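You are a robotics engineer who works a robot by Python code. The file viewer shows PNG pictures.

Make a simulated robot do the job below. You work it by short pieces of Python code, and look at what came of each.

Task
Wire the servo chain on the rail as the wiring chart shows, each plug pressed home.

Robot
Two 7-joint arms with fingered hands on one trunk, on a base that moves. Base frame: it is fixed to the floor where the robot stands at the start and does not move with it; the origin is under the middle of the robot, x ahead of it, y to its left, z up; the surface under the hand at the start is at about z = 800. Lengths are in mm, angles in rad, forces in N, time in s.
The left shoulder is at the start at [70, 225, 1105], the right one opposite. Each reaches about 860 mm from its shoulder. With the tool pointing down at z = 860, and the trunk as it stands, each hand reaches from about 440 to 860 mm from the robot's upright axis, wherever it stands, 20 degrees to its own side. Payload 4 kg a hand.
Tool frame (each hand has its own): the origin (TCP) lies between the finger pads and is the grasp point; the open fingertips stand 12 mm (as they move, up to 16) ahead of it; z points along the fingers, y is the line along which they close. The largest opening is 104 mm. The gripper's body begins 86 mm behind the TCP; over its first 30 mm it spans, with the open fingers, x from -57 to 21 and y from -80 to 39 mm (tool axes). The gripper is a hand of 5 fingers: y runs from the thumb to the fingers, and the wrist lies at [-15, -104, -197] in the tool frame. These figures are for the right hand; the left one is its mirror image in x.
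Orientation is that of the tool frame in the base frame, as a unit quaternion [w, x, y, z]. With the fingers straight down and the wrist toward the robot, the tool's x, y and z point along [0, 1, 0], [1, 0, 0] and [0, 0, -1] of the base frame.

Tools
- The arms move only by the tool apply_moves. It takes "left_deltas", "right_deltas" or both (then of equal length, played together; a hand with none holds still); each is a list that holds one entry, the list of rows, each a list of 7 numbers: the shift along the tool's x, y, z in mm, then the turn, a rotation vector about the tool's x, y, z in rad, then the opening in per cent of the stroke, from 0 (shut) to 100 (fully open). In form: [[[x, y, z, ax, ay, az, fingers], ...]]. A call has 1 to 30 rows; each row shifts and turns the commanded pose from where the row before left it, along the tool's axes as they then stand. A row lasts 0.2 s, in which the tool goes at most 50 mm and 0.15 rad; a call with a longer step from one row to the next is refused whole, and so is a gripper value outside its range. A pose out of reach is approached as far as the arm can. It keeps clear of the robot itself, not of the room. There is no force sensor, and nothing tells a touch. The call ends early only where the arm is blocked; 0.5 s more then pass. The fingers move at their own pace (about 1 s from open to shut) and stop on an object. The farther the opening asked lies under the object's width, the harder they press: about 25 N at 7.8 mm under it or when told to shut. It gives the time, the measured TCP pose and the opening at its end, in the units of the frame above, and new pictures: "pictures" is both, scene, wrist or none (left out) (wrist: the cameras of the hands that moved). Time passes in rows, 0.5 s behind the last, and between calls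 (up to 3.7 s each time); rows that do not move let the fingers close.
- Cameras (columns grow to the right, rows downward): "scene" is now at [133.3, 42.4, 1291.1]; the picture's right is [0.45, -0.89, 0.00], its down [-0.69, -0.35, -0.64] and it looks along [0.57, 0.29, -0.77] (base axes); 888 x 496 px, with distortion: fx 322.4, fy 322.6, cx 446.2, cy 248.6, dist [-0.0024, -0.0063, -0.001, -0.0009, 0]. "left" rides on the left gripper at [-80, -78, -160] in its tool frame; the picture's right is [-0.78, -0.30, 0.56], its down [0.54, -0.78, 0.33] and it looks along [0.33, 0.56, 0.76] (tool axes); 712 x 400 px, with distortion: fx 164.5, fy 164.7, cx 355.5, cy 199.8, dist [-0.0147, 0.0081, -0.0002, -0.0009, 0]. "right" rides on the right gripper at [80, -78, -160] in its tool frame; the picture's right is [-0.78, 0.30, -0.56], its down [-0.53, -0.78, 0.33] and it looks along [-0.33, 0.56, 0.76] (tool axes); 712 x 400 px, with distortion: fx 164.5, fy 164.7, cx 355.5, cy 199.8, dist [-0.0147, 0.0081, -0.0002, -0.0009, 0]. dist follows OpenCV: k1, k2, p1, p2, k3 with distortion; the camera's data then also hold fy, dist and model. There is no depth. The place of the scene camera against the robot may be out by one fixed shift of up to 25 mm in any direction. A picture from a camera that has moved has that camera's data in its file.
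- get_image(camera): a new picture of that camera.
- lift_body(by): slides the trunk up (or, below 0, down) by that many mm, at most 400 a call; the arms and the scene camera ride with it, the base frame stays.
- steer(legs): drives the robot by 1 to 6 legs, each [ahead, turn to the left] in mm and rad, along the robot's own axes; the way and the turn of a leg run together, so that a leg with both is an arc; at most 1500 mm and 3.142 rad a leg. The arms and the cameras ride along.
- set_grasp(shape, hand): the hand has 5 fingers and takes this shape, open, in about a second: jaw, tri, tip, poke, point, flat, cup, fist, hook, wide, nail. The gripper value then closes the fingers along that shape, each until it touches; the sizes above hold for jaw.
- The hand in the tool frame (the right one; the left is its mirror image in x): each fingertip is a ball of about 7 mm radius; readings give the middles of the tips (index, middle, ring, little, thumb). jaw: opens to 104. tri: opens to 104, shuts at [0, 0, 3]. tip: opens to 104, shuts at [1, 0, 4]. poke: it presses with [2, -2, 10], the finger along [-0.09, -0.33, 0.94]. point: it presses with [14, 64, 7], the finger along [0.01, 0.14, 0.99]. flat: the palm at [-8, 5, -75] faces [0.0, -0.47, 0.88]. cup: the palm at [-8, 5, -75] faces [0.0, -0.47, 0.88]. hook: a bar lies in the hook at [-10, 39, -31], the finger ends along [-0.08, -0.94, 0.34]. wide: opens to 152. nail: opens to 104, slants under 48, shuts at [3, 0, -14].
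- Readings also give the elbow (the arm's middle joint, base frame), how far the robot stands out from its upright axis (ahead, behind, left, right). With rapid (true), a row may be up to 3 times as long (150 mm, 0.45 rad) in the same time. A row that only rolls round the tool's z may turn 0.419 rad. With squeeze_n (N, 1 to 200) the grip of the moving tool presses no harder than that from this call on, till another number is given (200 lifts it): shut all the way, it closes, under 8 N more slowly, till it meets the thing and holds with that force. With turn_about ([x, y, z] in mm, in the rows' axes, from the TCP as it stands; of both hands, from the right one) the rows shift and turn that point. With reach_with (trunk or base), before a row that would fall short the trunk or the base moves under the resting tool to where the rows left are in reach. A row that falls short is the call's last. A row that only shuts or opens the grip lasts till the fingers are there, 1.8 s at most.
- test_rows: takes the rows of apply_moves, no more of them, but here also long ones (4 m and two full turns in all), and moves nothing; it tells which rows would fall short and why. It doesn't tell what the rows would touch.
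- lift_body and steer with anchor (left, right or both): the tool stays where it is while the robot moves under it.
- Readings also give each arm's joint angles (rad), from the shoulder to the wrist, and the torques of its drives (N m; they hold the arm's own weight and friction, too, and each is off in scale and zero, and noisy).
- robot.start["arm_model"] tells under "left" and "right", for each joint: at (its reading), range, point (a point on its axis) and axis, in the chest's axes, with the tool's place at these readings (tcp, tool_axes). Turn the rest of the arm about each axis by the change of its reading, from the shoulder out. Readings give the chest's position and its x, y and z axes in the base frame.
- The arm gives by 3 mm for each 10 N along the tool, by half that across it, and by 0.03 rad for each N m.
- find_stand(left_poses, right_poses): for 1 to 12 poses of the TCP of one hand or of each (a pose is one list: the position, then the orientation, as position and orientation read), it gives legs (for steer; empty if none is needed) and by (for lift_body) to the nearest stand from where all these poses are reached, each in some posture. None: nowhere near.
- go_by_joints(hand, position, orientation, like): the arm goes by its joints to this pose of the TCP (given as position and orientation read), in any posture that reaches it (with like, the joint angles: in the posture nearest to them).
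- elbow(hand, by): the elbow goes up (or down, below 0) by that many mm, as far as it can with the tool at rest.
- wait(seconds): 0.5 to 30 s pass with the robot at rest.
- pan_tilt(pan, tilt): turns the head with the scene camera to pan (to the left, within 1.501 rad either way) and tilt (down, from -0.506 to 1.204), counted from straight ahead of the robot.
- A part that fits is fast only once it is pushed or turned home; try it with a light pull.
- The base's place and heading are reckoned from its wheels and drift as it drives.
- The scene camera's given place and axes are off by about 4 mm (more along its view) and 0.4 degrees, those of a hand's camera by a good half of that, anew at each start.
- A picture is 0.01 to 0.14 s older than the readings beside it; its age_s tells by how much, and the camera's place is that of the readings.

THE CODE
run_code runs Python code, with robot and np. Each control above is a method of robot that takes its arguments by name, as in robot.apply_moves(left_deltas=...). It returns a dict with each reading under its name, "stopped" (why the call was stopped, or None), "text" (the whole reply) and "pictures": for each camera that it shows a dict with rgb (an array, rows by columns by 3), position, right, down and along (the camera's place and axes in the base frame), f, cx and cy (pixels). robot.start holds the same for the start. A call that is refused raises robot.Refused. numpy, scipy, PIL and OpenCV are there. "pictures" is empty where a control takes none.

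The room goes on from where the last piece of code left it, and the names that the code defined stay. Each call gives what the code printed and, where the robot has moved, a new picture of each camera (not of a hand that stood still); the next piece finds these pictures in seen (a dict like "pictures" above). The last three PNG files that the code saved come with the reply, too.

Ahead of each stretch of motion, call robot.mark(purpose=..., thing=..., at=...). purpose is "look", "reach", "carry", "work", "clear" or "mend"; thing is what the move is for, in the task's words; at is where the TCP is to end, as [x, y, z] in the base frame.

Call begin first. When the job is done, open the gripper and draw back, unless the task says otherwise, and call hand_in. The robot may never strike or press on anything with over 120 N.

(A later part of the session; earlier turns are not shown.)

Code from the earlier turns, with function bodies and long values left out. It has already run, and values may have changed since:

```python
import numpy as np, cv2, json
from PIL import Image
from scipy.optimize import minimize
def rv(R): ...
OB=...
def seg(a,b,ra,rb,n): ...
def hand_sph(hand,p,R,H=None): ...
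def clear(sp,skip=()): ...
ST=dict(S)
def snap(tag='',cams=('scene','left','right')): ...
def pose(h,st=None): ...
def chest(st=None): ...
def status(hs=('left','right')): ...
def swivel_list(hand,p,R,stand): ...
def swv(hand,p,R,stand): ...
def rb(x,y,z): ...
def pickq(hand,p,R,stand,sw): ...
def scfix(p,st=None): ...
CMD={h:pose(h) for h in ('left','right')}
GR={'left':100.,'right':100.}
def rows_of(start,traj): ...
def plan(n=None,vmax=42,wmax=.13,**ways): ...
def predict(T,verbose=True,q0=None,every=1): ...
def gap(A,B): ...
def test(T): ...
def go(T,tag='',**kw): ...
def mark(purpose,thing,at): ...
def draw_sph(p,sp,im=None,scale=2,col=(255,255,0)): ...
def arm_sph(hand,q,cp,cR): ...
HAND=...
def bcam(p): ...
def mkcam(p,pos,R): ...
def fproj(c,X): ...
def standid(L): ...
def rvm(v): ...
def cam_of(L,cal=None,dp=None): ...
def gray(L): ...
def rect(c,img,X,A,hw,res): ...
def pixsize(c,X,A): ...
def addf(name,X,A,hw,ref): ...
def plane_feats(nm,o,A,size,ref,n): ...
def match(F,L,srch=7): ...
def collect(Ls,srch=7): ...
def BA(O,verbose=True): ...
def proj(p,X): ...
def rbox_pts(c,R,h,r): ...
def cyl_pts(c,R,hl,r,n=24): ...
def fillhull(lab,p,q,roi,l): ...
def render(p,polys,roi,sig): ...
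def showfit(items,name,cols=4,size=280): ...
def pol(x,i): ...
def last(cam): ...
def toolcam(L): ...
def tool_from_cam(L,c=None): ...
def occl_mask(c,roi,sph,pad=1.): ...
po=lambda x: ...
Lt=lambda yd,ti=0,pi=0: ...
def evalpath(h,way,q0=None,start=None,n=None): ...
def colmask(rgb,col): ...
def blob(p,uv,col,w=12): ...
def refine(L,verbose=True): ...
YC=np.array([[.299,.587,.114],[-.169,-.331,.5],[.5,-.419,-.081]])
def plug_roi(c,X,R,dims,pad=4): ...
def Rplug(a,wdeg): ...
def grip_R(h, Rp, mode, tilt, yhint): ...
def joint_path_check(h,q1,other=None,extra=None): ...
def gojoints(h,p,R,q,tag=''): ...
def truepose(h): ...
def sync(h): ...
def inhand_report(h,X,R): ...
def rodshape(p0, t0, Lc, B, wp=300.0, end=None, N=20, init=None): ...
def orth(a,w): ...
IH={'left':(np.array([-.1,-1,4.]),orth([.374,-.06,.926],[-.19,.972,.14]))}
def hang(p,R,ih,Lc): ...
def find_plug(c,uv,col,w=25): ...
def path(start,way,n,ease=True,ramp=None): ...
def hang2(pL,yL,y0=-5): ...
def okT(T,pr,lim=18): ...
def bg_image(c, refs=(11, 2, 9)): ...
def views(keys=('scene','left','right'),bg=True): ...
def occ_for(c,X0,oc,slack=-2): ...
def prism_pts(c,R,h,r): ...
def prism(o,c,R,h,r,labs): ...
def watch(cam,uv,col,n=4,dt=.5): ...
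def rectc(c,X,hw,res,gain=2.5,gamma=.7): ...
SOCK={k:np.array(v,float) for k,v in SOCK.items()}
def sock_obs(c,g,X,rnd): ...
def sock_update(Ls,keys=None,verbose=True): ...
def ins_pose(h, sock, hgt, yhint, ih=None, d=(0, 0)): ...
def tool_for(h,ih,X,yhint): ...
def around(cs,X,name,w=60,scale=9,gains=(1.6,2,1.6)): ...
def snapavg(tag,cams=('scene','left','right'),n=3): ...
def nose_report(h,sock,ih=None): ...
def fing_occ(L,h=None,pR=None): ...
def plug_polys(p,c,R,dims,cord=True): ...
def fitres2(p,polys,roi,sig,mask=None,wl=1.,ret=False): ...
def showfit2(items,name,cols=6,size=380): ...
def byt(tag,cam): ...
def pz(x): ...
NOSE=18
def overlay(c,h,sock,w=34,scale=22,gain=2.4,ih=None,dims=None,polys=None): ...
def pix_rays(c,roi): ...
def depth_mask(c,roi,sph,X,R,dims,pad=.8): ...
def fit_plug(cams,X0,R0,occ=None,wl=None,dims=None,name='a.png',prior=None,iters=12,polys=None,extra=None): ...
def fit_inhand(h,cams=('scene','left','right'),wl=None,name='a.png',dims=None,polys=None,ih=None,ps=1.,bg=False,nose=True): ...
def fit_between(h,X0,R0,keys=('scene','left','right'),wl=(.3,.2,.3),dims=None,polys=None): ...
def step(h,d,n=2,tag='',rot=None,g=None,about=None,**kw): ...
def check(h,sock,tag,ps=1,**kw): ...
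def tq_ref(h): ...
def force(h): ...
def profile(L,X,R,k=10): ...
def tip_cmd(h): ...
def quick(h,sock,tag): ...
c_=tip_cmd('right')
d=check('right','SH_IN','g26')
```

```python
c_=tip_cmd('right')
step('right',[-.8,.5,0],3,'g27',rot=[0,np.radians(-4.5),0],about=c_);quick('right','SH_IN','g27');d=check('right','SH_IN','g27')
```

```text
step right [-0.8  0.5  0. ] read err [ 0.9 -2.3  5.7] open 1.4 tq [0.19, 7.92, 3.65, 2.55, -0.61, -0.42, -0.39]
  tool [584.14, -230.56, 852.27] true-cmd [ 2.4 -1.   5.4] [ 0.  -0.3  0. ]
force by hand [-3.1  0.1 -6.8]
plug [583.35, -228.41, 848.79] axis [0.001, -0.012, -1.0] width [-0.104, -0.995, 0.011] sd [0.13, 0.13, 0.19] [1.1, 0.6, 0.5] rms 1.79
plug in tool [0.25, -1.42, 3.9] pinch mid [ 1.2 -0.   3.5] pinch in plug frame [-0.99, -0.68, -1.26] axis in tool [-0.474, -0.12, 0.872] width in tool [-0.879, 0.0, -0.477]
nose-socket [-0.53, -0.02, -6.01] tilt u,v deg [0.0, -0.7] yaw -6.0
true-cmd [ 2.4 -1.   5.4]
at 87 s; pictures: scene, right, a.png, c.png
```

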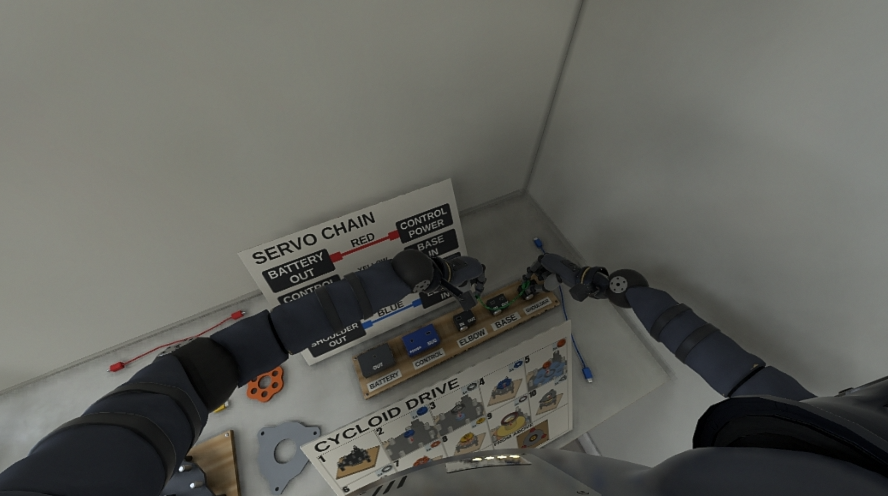

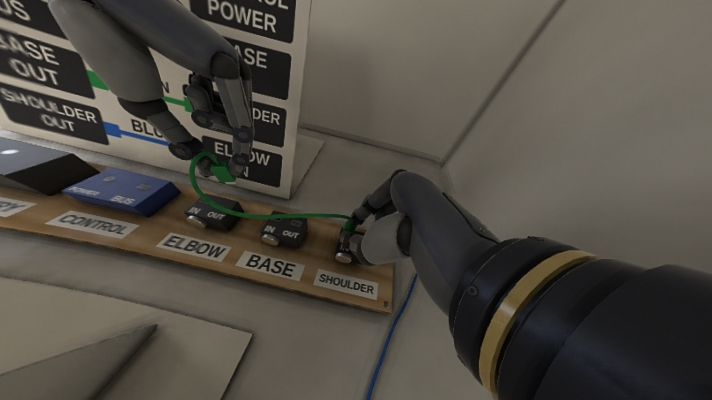

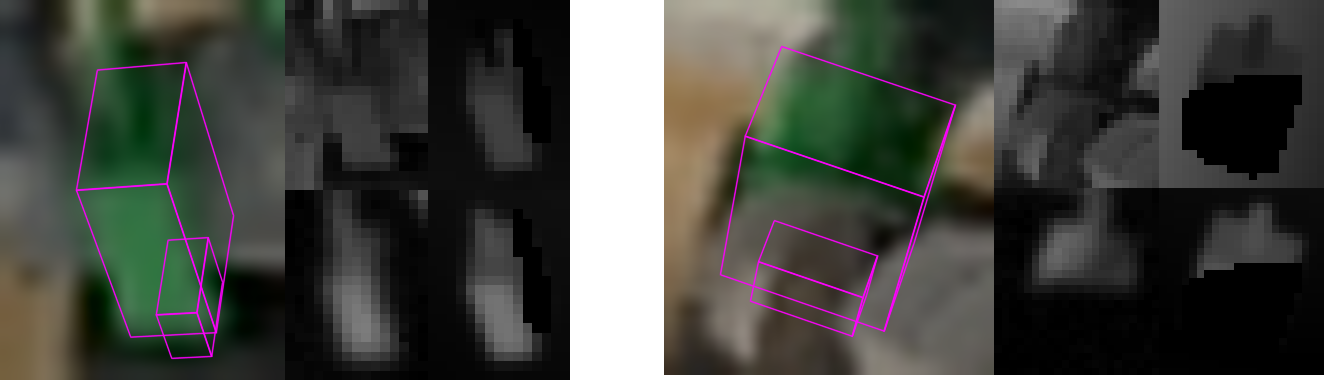

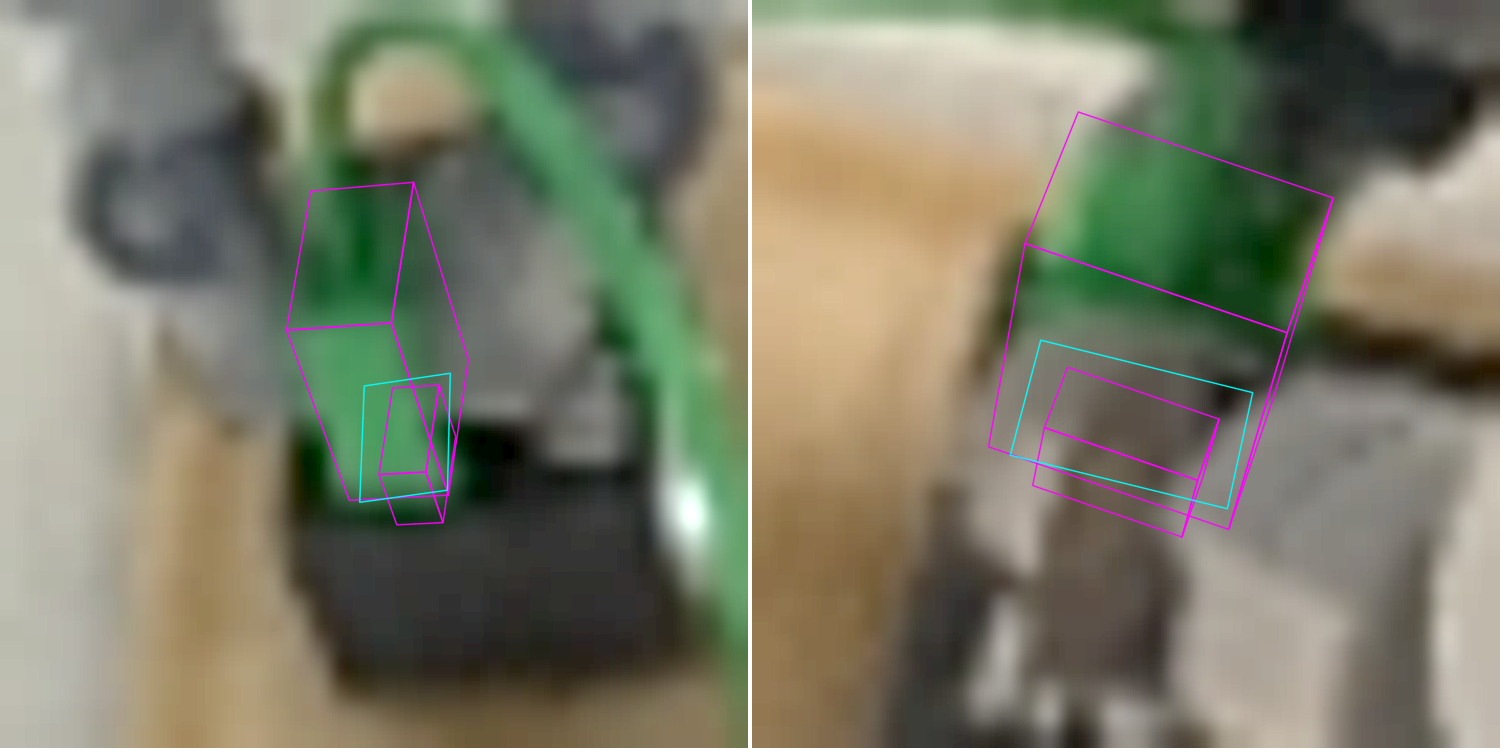

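```python
step('right',[-.5,.8,-6],3,'g28');quick('right','SH_IN','g28');d=check('right','SH_IN','g28')
L=last('left');c=cam_of(L);a=L['p']['rgb'];print(np.round(proj(c,SOCK['SH_IN']+[0,7,0]),2).tolist());print((a[164:174,372:383]@YC[0]).round().astype(int))
```

```text
step right [-0.5  0.8 -6. ] read err [ 3.5 -1.4 10.8] open 1.6 tq [-2.64, 7.18, 0.56, -0.95, -1.48, -1.17, -0.64]
  tool [584.18, -230.35, 851.13] true-cmd [ 3.  -1.6 10.2] [ 0.1 -0.7 -0.1]
force by hand [ -1.6   1.1 -18. ]
plug [583.65, -228.34, 848.89] axis [0.008, -0.009, -1.0] width [-0.13, -0.991, 0.008] sd [0.13, 0.13, 0.21] [1.2, 0.6, 0.6] rms 1.98
plug in tool [0.72, -1.02, 2.79] pinch mid [ 1.2 -0.   3.5] pinch in plug frame [0.25, -0.83, -0.99] axis in tool [-0.472, -0.121, 0.873] width in tool [-0.878, -0.024, -0.478]
nose-socket [-0.1, 0.1, -5.9] tilt u,v deg [0.5, -0.5] yaw -7.5
true-cmd [ 3.  -1.6 10.2]
[378.48, 170.3]
[[36 34 39 39 38 37 35 27 28 32 34]
 [37 33 36 39 38 37 36 31 29 33 32]
 [36 34 35 40 38 37 37 34 32 31 31]
 [39 27 19 38 39 37 38 37 31 25 23]
 [47 24  6 28 39 36 35 34 26  6  1]
 [47 17  2 18 36 34 33 33 29  7  1]
 [47 16  2  6 24 21 21 20 15  3  1]
 [47 17  5  5  9  6  6  8  9  8  8]
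 [46 23 14 13 13 10 11 11 11 12 11]
 [46 31 15 13 13 13 12 11 11 10  9]]
at 88 s; pictures: scene, a.png, c.png
```

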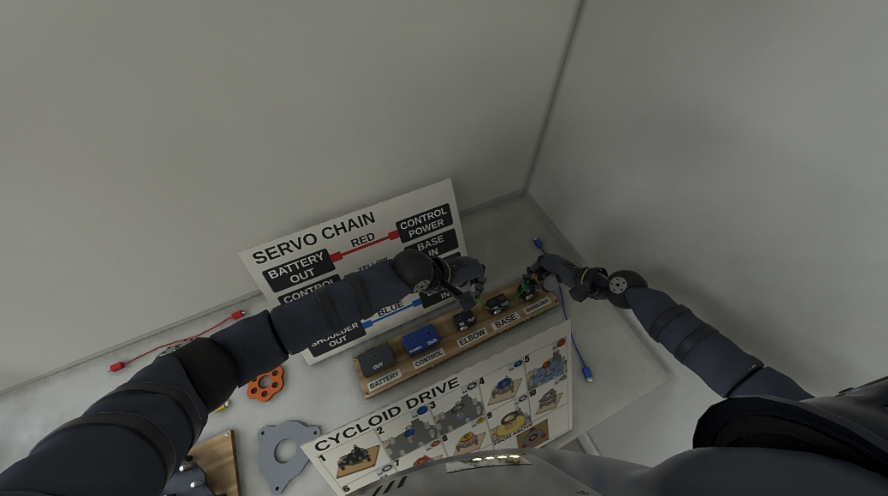

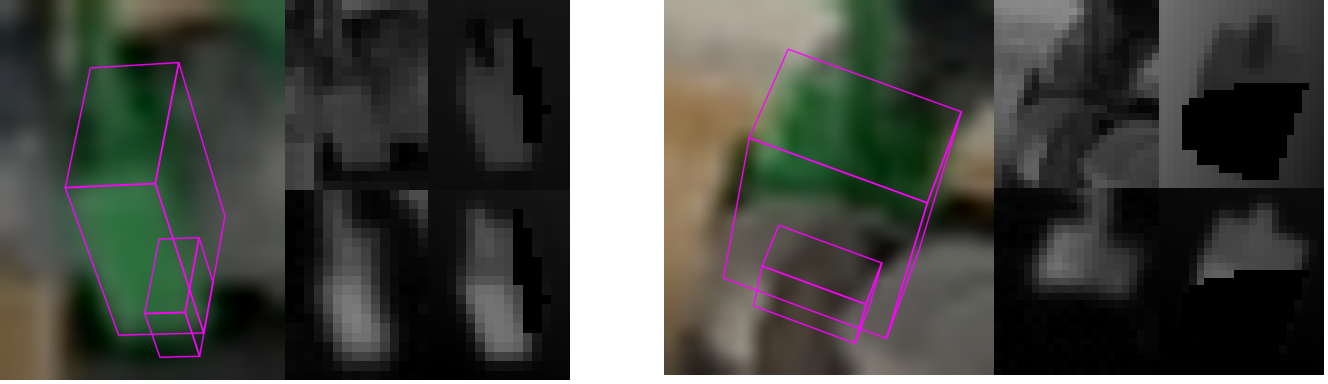

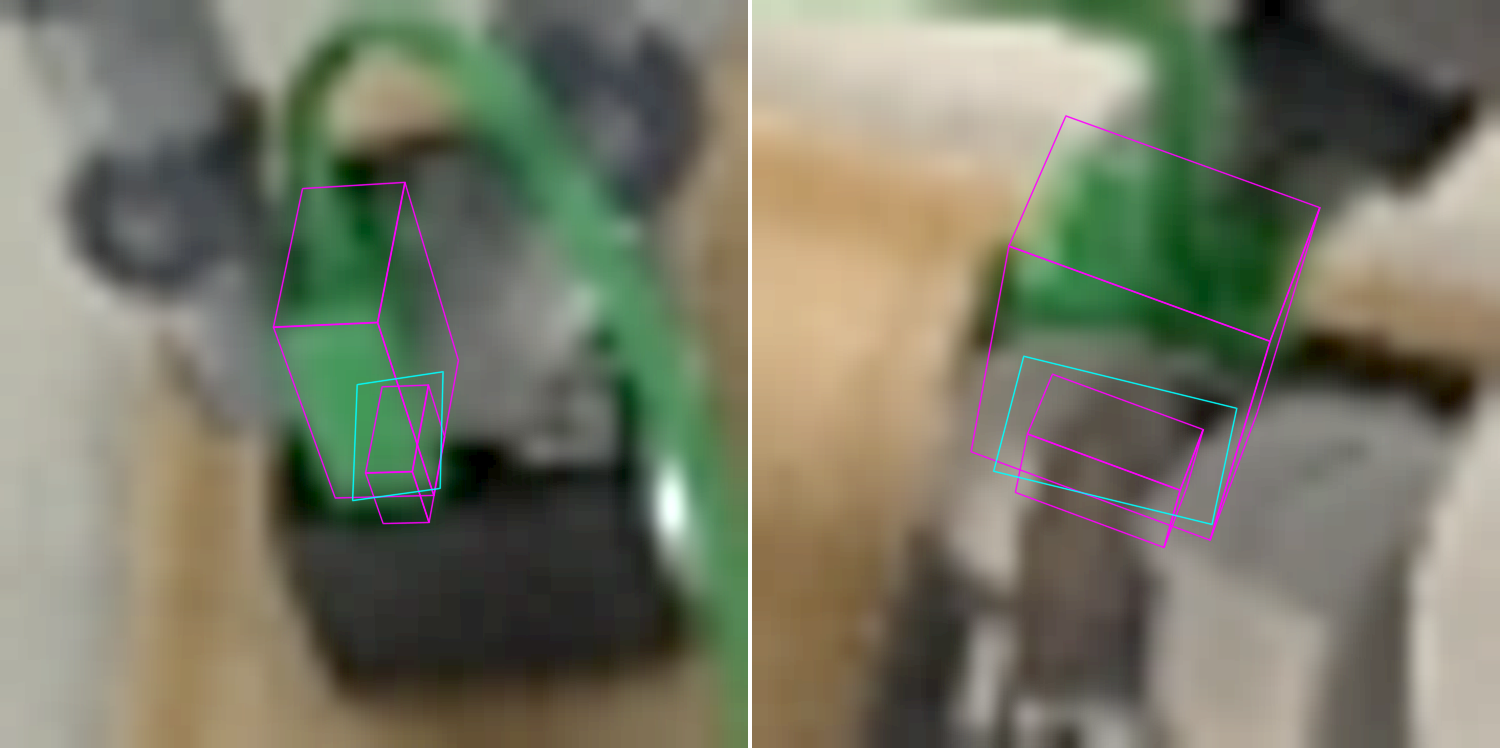

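```python
import inspect
status()
```

```text
t 88.3 chest [ 225.8  128.8 1383.2] head -14.3
left p [594.9 -89.5 897.6] open 10.5 elbow [ 569.   335.3 1134.9] q 0.67 0.24 -1.36 1.49 0.75 -0.76 0.37 arm 87 cyc hand 38 chart
right p [ 584.7 -230.2  851.7] open 1.6 elbow [ 165.6 -301.4 1131.4] q -0.17 0.70 -0.29 1.55 1.43 -0.47 -0.36 arm 67 rwall hand 55 cyc
at 88 s; pictures: none, as the robot has not moved
```

```python
pt0=truepose('right')[0].copy()
mark('work','green plug in SHOULDER IN: light pull',pt0)
step('right',[2.2,-1.2,11.0],4,'pull1')
quick('right','SH_IN','pull1')
print('moved',truepose('right')[0]-pt0)
d=check('right','SH_IN','pull1c')
```

```text
step right [ 2.2 -1.2 11. ] read err [ 0.1 -0.8  0.5] open 1.6 tq [3.14, 8.9, 5.44, 5.16, -0.13, 0.21, -0.16]
  tool [584.16, -230.13, 852.83] true-cmd [ 0.8 -0.2  0.9] [0.  0.1 0. ]
force by hand [-3.4 -0.8  0.9]
moved [-0.   0.2  1.7]
plug [583.56, -228.34, 848.93] axis [-0.005, -0.012, -1.0] width [-0.1, -0.995, 0.013] sd [0.12, 0.12, 0.19] [1.0, 0.5, 0.5] rms 1.86
plug in tool [-0.24, -1.22, 4.15] pinch mid [ 0.6 -0.2  3.5] pinch in plug frame [-1.08, -0.43, -0.85] axis in tool [-0.475, -0.12, 0.872] width in tool [-0.879, 0.004, -0.478]
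nose-socket [-0.42, 0.03, -5.87] tilt u,v deg [-0.3, -0.7] yaw -5.7
true-cmd [ 0.8 -0.2  0.9]
at 89 s; pictures: scene, a.png, c.png
```

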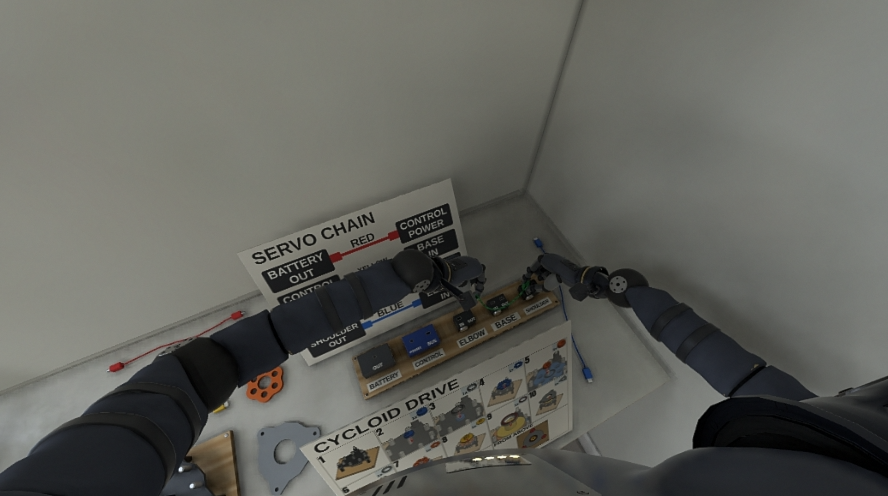

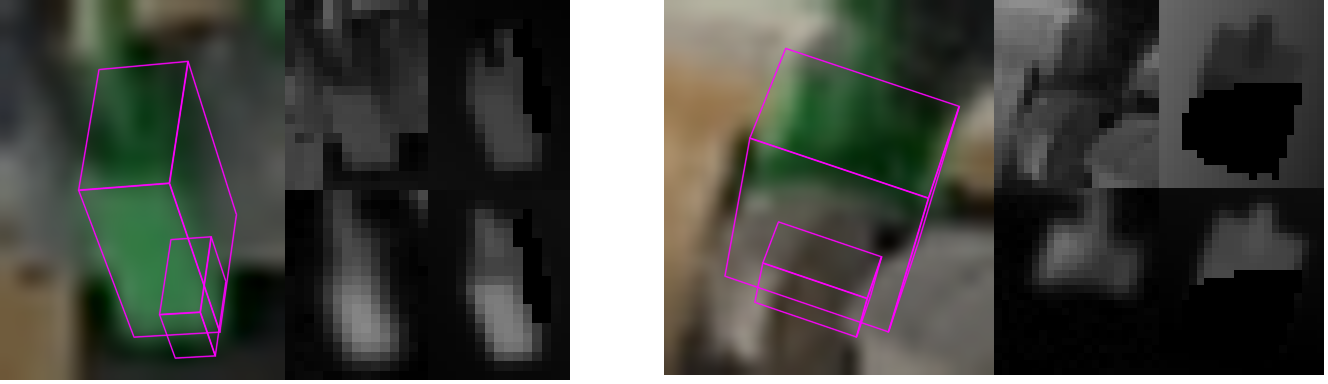

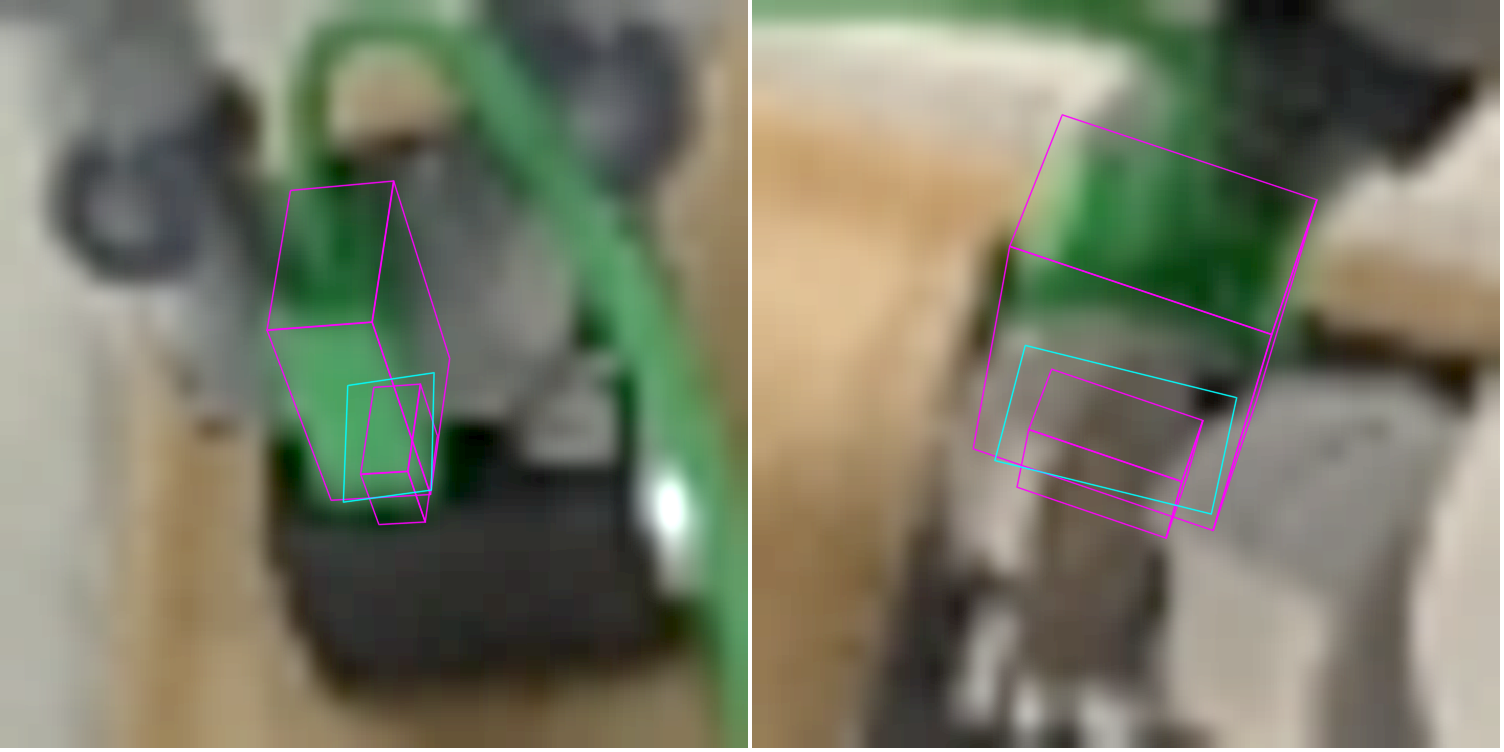

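```python
step('right',[0,0,2.5],2,'pull2')
quick('right','SH_IN','pull2')
print('moved',truepose('right')[0]-pt0)
d=check('right','SH_IN','pull2c')
```

```text
step right [0.  0.  2.5] read err [ 1.1 -1.1 -0.4] open 1.6 tq [4.05, 8.63, 6.2, 6.74, 0.25, 0.52, -0.05]
  tool [583.9, -229.86, 853.33] true-cmd [ 0.5  0.1 -1.1] [0.  0.2 0.1]
force by hand [-3.2 -0.2  4.4]
moved [-0.3  0.5  2.2]
plug [583.21, -228.6, 848.59] axis [0.009, -0.022, -1.0] width [-0.145, -0.989, 0.021] sd [0.15, 0.16, 0.22] [1.2, 0.7, 0.7] rms 2.07
plug in tool [-1.1, -1.36, 4.64] pinch mid [ 0.6 -0.2  3.5] pinch in plug frame [-1.93, -0.97, -0.87] axis in tool [-0.482, -0.104, 0.87] width in tool [-0.872, -0.041, -0.488]
nose-socket [-0.52, -0.4, -6.21] tilt u,v deg [0.5, -1.3] yaw -8.4
true-cmd [ 0.5  0.1 -1.1]
at 90 s; pictures: scene, a.png, c.png
```

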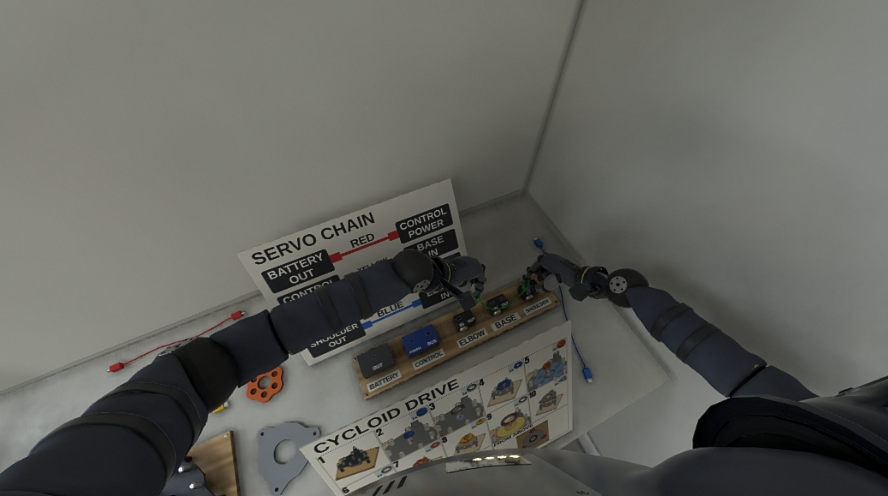

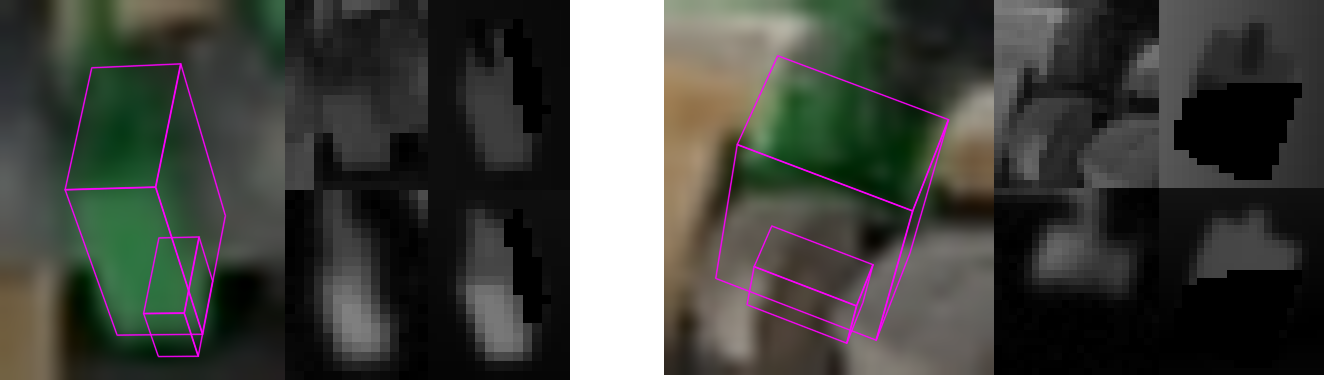

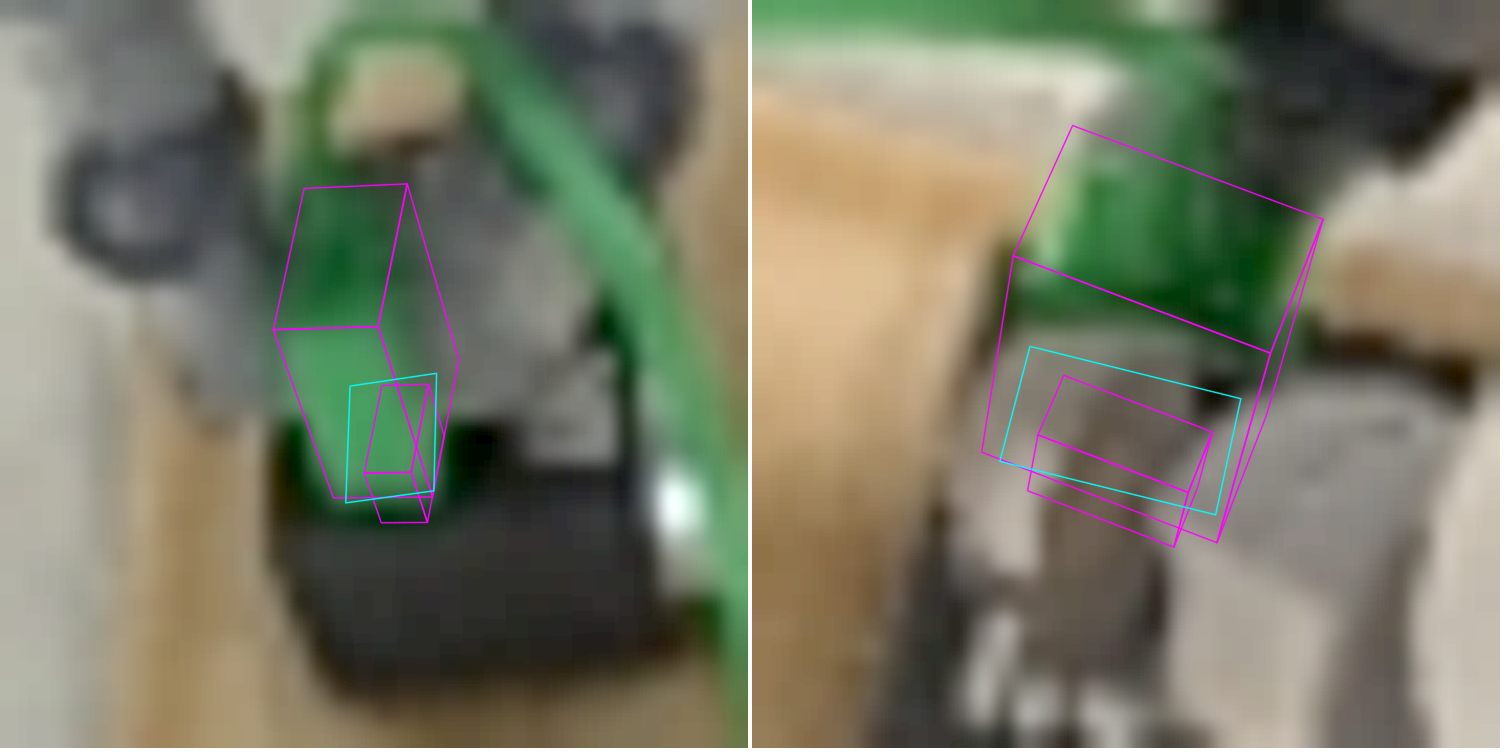

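```python
def big(c,name,s=2,gain=1.5):
    a=np.clip((c['rgb']/255.*gain)**.8,0,1);Image.fromarray((a*255).astype(np.uint8)).resize((a.shape[1]*s,a.shape[0]*s),Image.BICUBIC).save(name)
big(last('left')['p'],'a.png');big(last('right')['p'],'b.png')
print(cam_of(last('left'))['position'],cam_of(last('right'))['position'])
print(HAND); print(OB.keys()); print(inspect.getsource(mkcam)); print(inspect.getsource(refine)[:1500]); print(ST['right_fingertips'],ST['left_fingertips'])
np.set_printoptions(precision=2,suppress=True)
print(CMD,IH)
```

```text
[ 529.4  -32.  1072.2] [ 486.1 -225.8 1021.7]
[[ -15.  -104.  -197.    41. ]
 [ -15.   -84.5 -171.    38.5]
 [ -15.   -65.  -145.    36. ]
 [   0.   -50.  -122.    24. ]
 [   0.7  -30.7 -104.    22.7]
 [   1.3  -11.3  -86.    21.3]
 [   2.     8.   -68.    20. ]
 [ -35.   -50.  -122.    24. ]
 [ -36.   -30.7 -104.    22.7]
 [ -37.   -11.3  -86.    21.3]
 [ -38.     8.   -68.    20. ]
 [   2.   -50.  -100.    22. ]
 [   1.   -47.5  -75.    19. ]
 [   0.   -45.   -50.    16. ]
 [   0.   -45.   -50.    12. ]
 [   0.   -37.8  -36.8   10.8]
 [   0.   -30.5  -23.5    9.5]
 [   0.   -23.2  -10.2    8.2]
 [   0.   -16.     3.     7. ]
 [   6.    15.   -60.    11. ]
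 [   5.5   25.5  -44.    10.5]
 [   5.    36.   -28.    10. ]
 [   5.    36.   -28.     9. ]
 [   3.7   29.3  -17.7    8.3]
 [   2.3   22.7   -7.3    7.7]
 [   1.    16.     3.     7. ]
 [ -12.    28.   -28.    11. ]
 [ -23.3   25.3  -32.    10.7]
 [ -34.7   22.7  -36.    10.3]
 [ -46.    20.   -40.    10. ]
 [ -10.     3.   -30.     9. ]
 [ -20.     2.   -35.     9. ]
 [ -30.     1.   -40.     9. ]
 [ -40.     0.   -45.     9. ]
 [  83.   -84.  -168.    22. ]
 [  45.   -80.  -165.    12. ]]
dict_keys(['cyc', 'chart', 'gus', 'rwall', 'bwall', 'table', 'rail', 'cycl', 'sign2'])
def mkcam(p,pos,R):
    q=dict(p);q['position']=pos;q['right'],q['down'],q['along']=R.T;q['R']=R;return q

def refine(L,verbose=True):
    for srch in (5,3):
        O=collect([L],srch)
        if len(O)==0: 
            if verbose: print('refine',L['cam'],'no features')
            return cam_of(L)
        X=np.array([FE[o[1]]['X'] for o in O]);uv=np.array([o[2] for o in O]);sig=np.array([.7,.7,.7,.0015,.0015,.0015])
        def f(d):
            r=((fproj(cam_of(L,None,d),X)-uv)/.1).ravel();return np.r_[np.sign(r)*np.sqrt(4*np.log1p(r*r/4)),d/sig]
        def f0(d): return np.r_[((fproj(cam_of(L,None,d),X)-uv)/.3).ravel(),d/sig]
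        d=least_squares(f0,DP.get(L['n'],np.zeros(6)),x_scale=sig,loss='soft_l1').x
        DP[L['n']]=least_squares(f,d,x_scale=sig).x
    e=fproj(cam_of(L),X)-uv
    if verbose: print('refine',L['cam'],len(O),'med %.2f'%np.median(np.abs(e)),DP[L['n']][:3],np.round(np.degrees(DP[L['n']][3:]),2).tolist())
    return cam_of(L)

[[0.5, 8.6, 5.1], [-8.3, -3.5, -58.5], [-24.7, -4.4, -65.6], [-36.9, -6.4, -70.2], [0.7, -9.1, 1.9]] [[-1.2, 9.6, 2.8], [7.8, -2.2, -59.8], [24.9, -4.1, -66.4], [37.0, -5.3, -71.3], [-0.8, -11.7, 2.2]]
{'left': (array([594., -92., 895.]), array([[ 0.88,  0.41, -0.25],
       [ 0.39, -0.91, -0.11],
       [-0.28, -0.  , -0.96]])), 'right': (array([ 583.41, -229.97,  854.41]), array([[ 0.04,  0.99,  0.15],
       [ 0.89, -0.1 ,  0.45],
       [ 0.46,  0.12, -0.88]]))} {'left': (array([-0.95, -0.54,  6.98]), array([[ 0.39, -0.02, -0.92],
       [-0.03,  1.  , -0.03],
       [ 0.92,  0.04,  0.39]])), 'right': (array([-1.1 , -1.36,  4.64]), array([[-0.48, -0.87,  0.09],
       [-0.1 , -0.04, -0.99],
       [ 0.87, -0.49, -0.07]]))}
at 90 s; pictures: a.png, b.png
```

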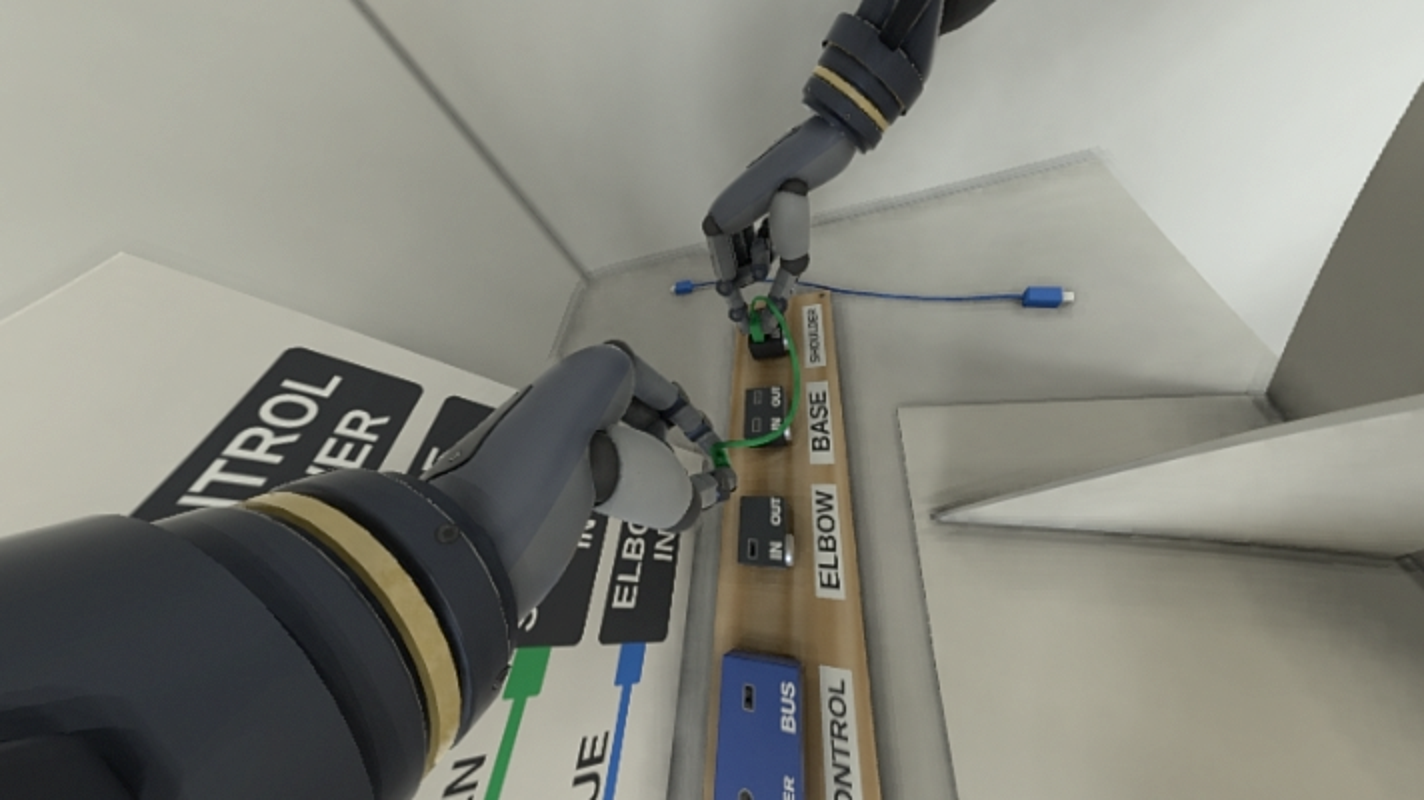

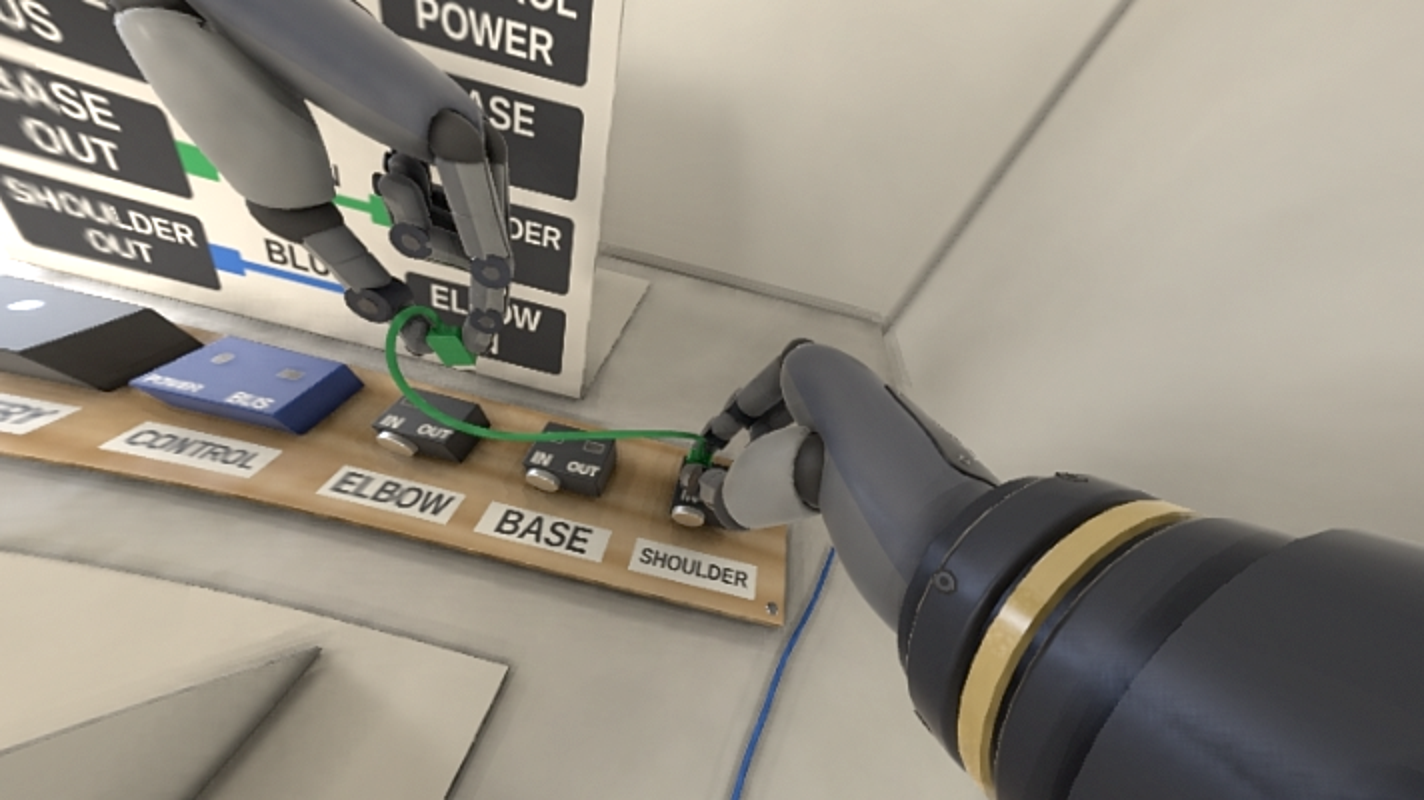

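```python
def camat(h,p,R):
    L=last(h);pm,Rm=truepose(h);c=cam_of(L)
    return mkcam(c,p+R@(Rm.T@(c['position']-pm)),R@Rm.T@c['R'])
def viewq(c,X):
    uv=proj(c,X);J=np.array([proj(c,X+e)-uv for e in np.eye(3)]).T
    return uv,J
def search_view(h,sock,osph,box,N=1500,maxrot=.9,seed=0,ocam=None,extra=None,R0=None,pre=None,goal=None):
    rng=np.random.default_rng(seed);X=SOCK[sock]+[0,0,5];p0,Rc=CMD[h];R0=Rc if R0 is None else R0;out=[]
    Jo=viewq(ocam,X)[1]
    for i in range(N):
        p=rng.uniform(box[0],box[1]);w=rng.normal(size=3);w*=rng.uniform(0,maxrot)/np.linalg.norm(w);R=rvm(w)@R0
        hs=hand_sph(h,p,R);cl=clear(hs)[0];g=gap(hs,osph if extra is None else np.r_[osph,extra])
        if cl<22 or g<20: continue
        c=camat(h,p,R)
        if (X-c['position'])@c['along']<30: continue
        uv,J=viewq(c,X)
        if not(50<uv[0]<660 and 35<uv[1]<365): continue
        ln=seg(c['position']+(X-c['position'])*.25,X,1,1,25)
        if gap(ln,hs[:-2])<18: continue
        S=np.linalg.inv(J.T@J+Jo.T@Jo);sd=np.sqrt(np.diag(S))
        out.append((np.linalg.norm(sd)+.35*np.linalg.norm(w)+(0 if goal is None else np.linalg.norm(p-goal)/500),p,R,sd,uv,c['position'],cl,g,np.linalg.norm(w)))
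    out.sort(key=lambda o:o[0]);res=[]
    for o in out[:60]:
        e=evalpath(h,(pre or [])+[(o[1],o[2],GR[h])],n=8)
        if e[0]>15 and e[2]>.1:
            res.append(o);print(len(res)-1,'%.2f'%o[0],o[1].round(),'sd',o[3],'uv',o[4].round(),'cam',o[5].round(),'cl %.0f gap %.0f rot %.2f'%o[6:],'path %.0f %s %.2f'%e[:3],'y',o[2][:,1],'z',o[2][:,2])
            if len(res)>7: break
    return res
pL,RL=ins_pose('left','BASE_OUT',0,np.array([0,-1,0.]))
print(pL,RL,evalpath('left',[(pL,RL,0)])[:4])
osph=hand_sph('left',pL,RL);ocam=camat('left',pL,RL)
print('left cam',ocam['position'],viewq(ocam,SOCK['BASE_OUT']))
plug1=np.r_[seg(SOCK['SH_IN'],SOCK['SH_IN']+[0,0,45],9,9,4),seg(SOCK['SH_IN']+[0,0,45],SOCK['SH_IN']+[-50,30,50],12,20,4)]
res=search_view('right','BASE_OUT',osph,([480,-380,840],[660,-240,960]),N=5000,ocam=ocam,extra=plug1)
```

```text
[ 587.53 -163.64  860.85] [[ 0.92  0.03 -0.39]
 [ 0.02 -1.   -0.04]
 [-0.39  0.03 -0.92]] (np.float64(28.121453797134286), 'chart', np.float64(0.2704235020247365), array([ 0.76, -0.13, -1.33,  0.77,  1.54, -0.8 , -0.65]))
left cam [ 571.68  -78.04 1037.65] (array([363.11, 235.89]), array([[-0.73,  0.22, -0.14],
       [ 0.26,  0.69, -0.28]]))
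0 1.70 [ 627. -345.  853.] sd [0.95 0.76 0.68] uv [100. 107.] cam [ 456. -265.  901.] cl 28 gap 66 rot 0.86 path 28 rwall 0.59 y [0.68 0.05 0.73] z [ 0.73 -0.04 -0.68]
1 1.72 [ 657. -311.  884.] sd [0.86 0.81 0.78] uv [ 94. 255.] cam [ 470. -270.  921.] cl 24 gap 63 rot 0.86 path 24 rwall 0.61 y [ 0.55 -0.12  0.82] z [ 0.82  0.26 -0.51]
2 1.78 [ 647. -315.  881.] sd [0.99 0.56 0.93] uv [ 54. 258.] cam [ 484. -219.  927.] cl 42 gap 31 rot 0.88 path 31 cyc 0.42 y [ 0.6  -0.16  0.78] z [ 0.79 -0.04 -0.62]
3 1.80 [ 573. -346.  856.] sd [1.06 0.62 0.94] uv [119. 171.] cam [ 428. -245.  938.] cl 26 gap 90 rot 0.73 path 26 rwall 0.53 y [ 0.73 -0.25  0.64] z [ 0.65 -0.04 -0.76]
4 1.81 [ 628. -346.  899.] sd [0.83 0.71 1.1 ] uv [ 56. 186.] cam [ 469. -262.  974.] cl 29 gap 88 rot 0.74 path 29 rwall 0.79 y [0.79 0.02 0.62] z [ 0.62 -0.05 -0.79]
5 1.83 [ 637. -320.  884.] sd [0.84 0.69 1.13] uv [115. 350.] cam [ 476. -253.  970.] cl 39 gap 55 rot 0.74 path 39 rwall 0.53 y [ 0.63 -0.46  0.63] z [ 0.77  0.22 -0.6 ]
6 1.87 [ 655. -292.  841.] sd [0.6  0.79 1.47] uv [166. 253.] cam [ 537. -248.  989.] cl 24 gap 44 rot 0.26 path 45 rwall 0.96 y [ 0.96 -0.11  0.27] z [ 0.29  0.25 -0.93]
7 1.88 [ 651. -330.  888.] sd [0.57 0.79 1.47] uv [111. 298.] cam [ 527. -271. 1026.] cl 28 gap 79 rot 0.35 path 28 rwall 0.94 y [ 0.91 -0.24  0.35] z [ 0.4   0.21 -0.89]
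at 90 s; pictures: none, as the robot has not moved
```

```python
def angJ(c,X):
    d=X-c['position'];r=np.linalg.norm(d);d/=r;return (np.eye(3)-np.outer(d,d))*164/r*1.0
def opt_view(h,sock,osph,ocam,p0,R0,extra=None,wrot=.35,goal=None,wgoal=1/500,Rgoal=None,clm=25,gm=25):
    X=SOCK[sock]+[0,0,5];Jo=angJ(ocam,X);Rc=CMD[h][1];pm,Rm=truepose(h);c0=cam_of(last(h));a=Rm.T@(c0['position']-pm);B=Rm.T@c0['R']
    obs=osph if extra is None else np.r_[osph,extra]
    def cost(x,v=False):
        p=p0+x[:3]*100;R=rvm(x[3:])@R0;hs=hand_sph(h,p,R);cl=clear(hs)[0];g=gap(hs,obs);c=mkcam(c0,p+R@a,R@B)
        d=(X-c['position'])@c['R'];uv=np.array([355.5+164*d[0]/max(d[2],1),200+164*d[1]/max(d[2],1)])
        J=angJ(c,X);sd=np.sqrt(np.diag(np.linalg.inv(J.T@J+Jo.T@Jo)));oc=gap(seg(c['position']+(X-c['position'])*.25,X,1,1,25),hs[:-2])
        rot=np.linalg.norm(rv(R@Rc.T))+(0 if Rgoal is None else np.linalg.norm(rv(R@Rgoal.T)))
        pen=max(0,clm-cl)+max(0,gm-g)+max(0,22-oc)+.2*(max(0,125-uv[0])+max(0,uv[0]-590)+max(0,70-uv[1])+max(0,uv[1]-330))
        if v: print(p.round(),'sd',sd,'uv',uv.round(),'cam',c['position'].round(),'cl %.0f gap %.0f occ %.0f rot %.2f'%(cl,g,oc,rot),'y',R[:,1],'z',R[:,2]);return p,R
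        return np.linalg.norm(sd)+wrot*rot+pen*.05+(0 if goal is None else np.linalg.norm(p-goal)*wgoal)
    so=minimize(cost,np.zeros(6),method='Nelder-Mead',options=dict(initial_simplex=np.r_[np.zeros((1,6)),np.eye(6)*.2],maxfev=900,xatol=.005,fatol=.002))
    print('%.2f'%so.fun,end=' ');return cost(so.x,True)
cand=[opt_view('right','BASE_OUT',osph,ocam,o[1],o[2],plug1,wrot=w) for o in res[:3] for w in (.5,1.)]
for p,R in cand: print(evalpath('right',[(p,R,20)],n=10)[:4])
```

```text
2.15 [ 652. -324.  846.] sd [1.12 0.9  0.82] uv [130.  72.] cam [ 483. -231.  876.] cl 25 gap 25 occ 75 rot 0.99 y [0.67 0.13 0.73] z [ 0.74 -0.17 -0.65]
2.48 [ 661. -308.  844.] sd [0.97 1.02 1.4 ] uv [128. 205.] cam [ 505. -265.  953.] cl 25 gap 60 occ 74 rot 0.50 y [0.86 0.01 0.51] z [ 0.5   0.2  -0.84]
2.14 [ 671. -295.  849.] sd [1.03 0.93 1.08] uv [130. 188.] cam [ 495. -240.  911.] cl 25 gap 25 occ 72 rot 0.76 y [0.7  0.04 0.71] z [ 0.7   0.12 -0.7 ]
2.31 [ 697. -280.  837.] sd [0.87 1.02 1.83] uv [147. 330.] cam [ 596. -268. 1003.] cl 25 gap 62 occ 68 rot 0.04 y [ 0.98 -0.11  0.14] z [ 0.18  0.42 -0.89]
2.17 [ 650. -306.  853.] sd [1.16 0.83 0.88] uv [170. 123.] cam [ 478. -219.  884.] cl 25 gap 25 occ 71 rot 0.98 y [0.66 0.15 0.73] z [ 0.75 -0.14 -0.65]
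2.44 [ 653. -313.  842.] sd [0.96 1.03 1.5 ] uv [126. 237.] cam [ 510. -269.  966.] cl 25 gap 65 occ 74 rot 0.38 y [ 0.89 -0.13  0.44] z [ 0.46  0.26 -0.85]
(np.float64(37.47257698563119), 'cyc', np.float64(0.4763359951824029), array([-0.05,  0.07,  0.43,  1.13,  2.1 , -0.74, -2.4 ]))
(np.float64(25.006708947793754), 'rwall', np.float64(0.8197128275122432), array([-0.03,  0.42,  0.01,  1.2 ,  1.88, -0.56, -1.47]))
(np.float64(51.4179519281563), 'rwall', np.float64(0.6015429372658717), array([-0.02,  0.2 ,  0.25,  1.1 ,  2.07, -0.75, -2.01]))
(np.float64(24.99403660797236), 'rwall', np.float64(0.9513320504560834), array([ 0.23,  0.55, -0.35,  1.11,  1.48, -0.59, -0.54]))
(np.float64(35.42224335736482), 'cyc', np.float64(0.4746418799425095), array([-0.09,  0.07,  0.38,  1.2 ,  2.09, -0.72, -2.35]))
(np.float64(25.152411129101893), 'rwall', np.float64(0.8554343394212158), array([-0.05,  0.45, -0.03,  1.24,  1.83, -0.48, -1.22]))
at 90 s; pictures: none, as the robot has not moved
```

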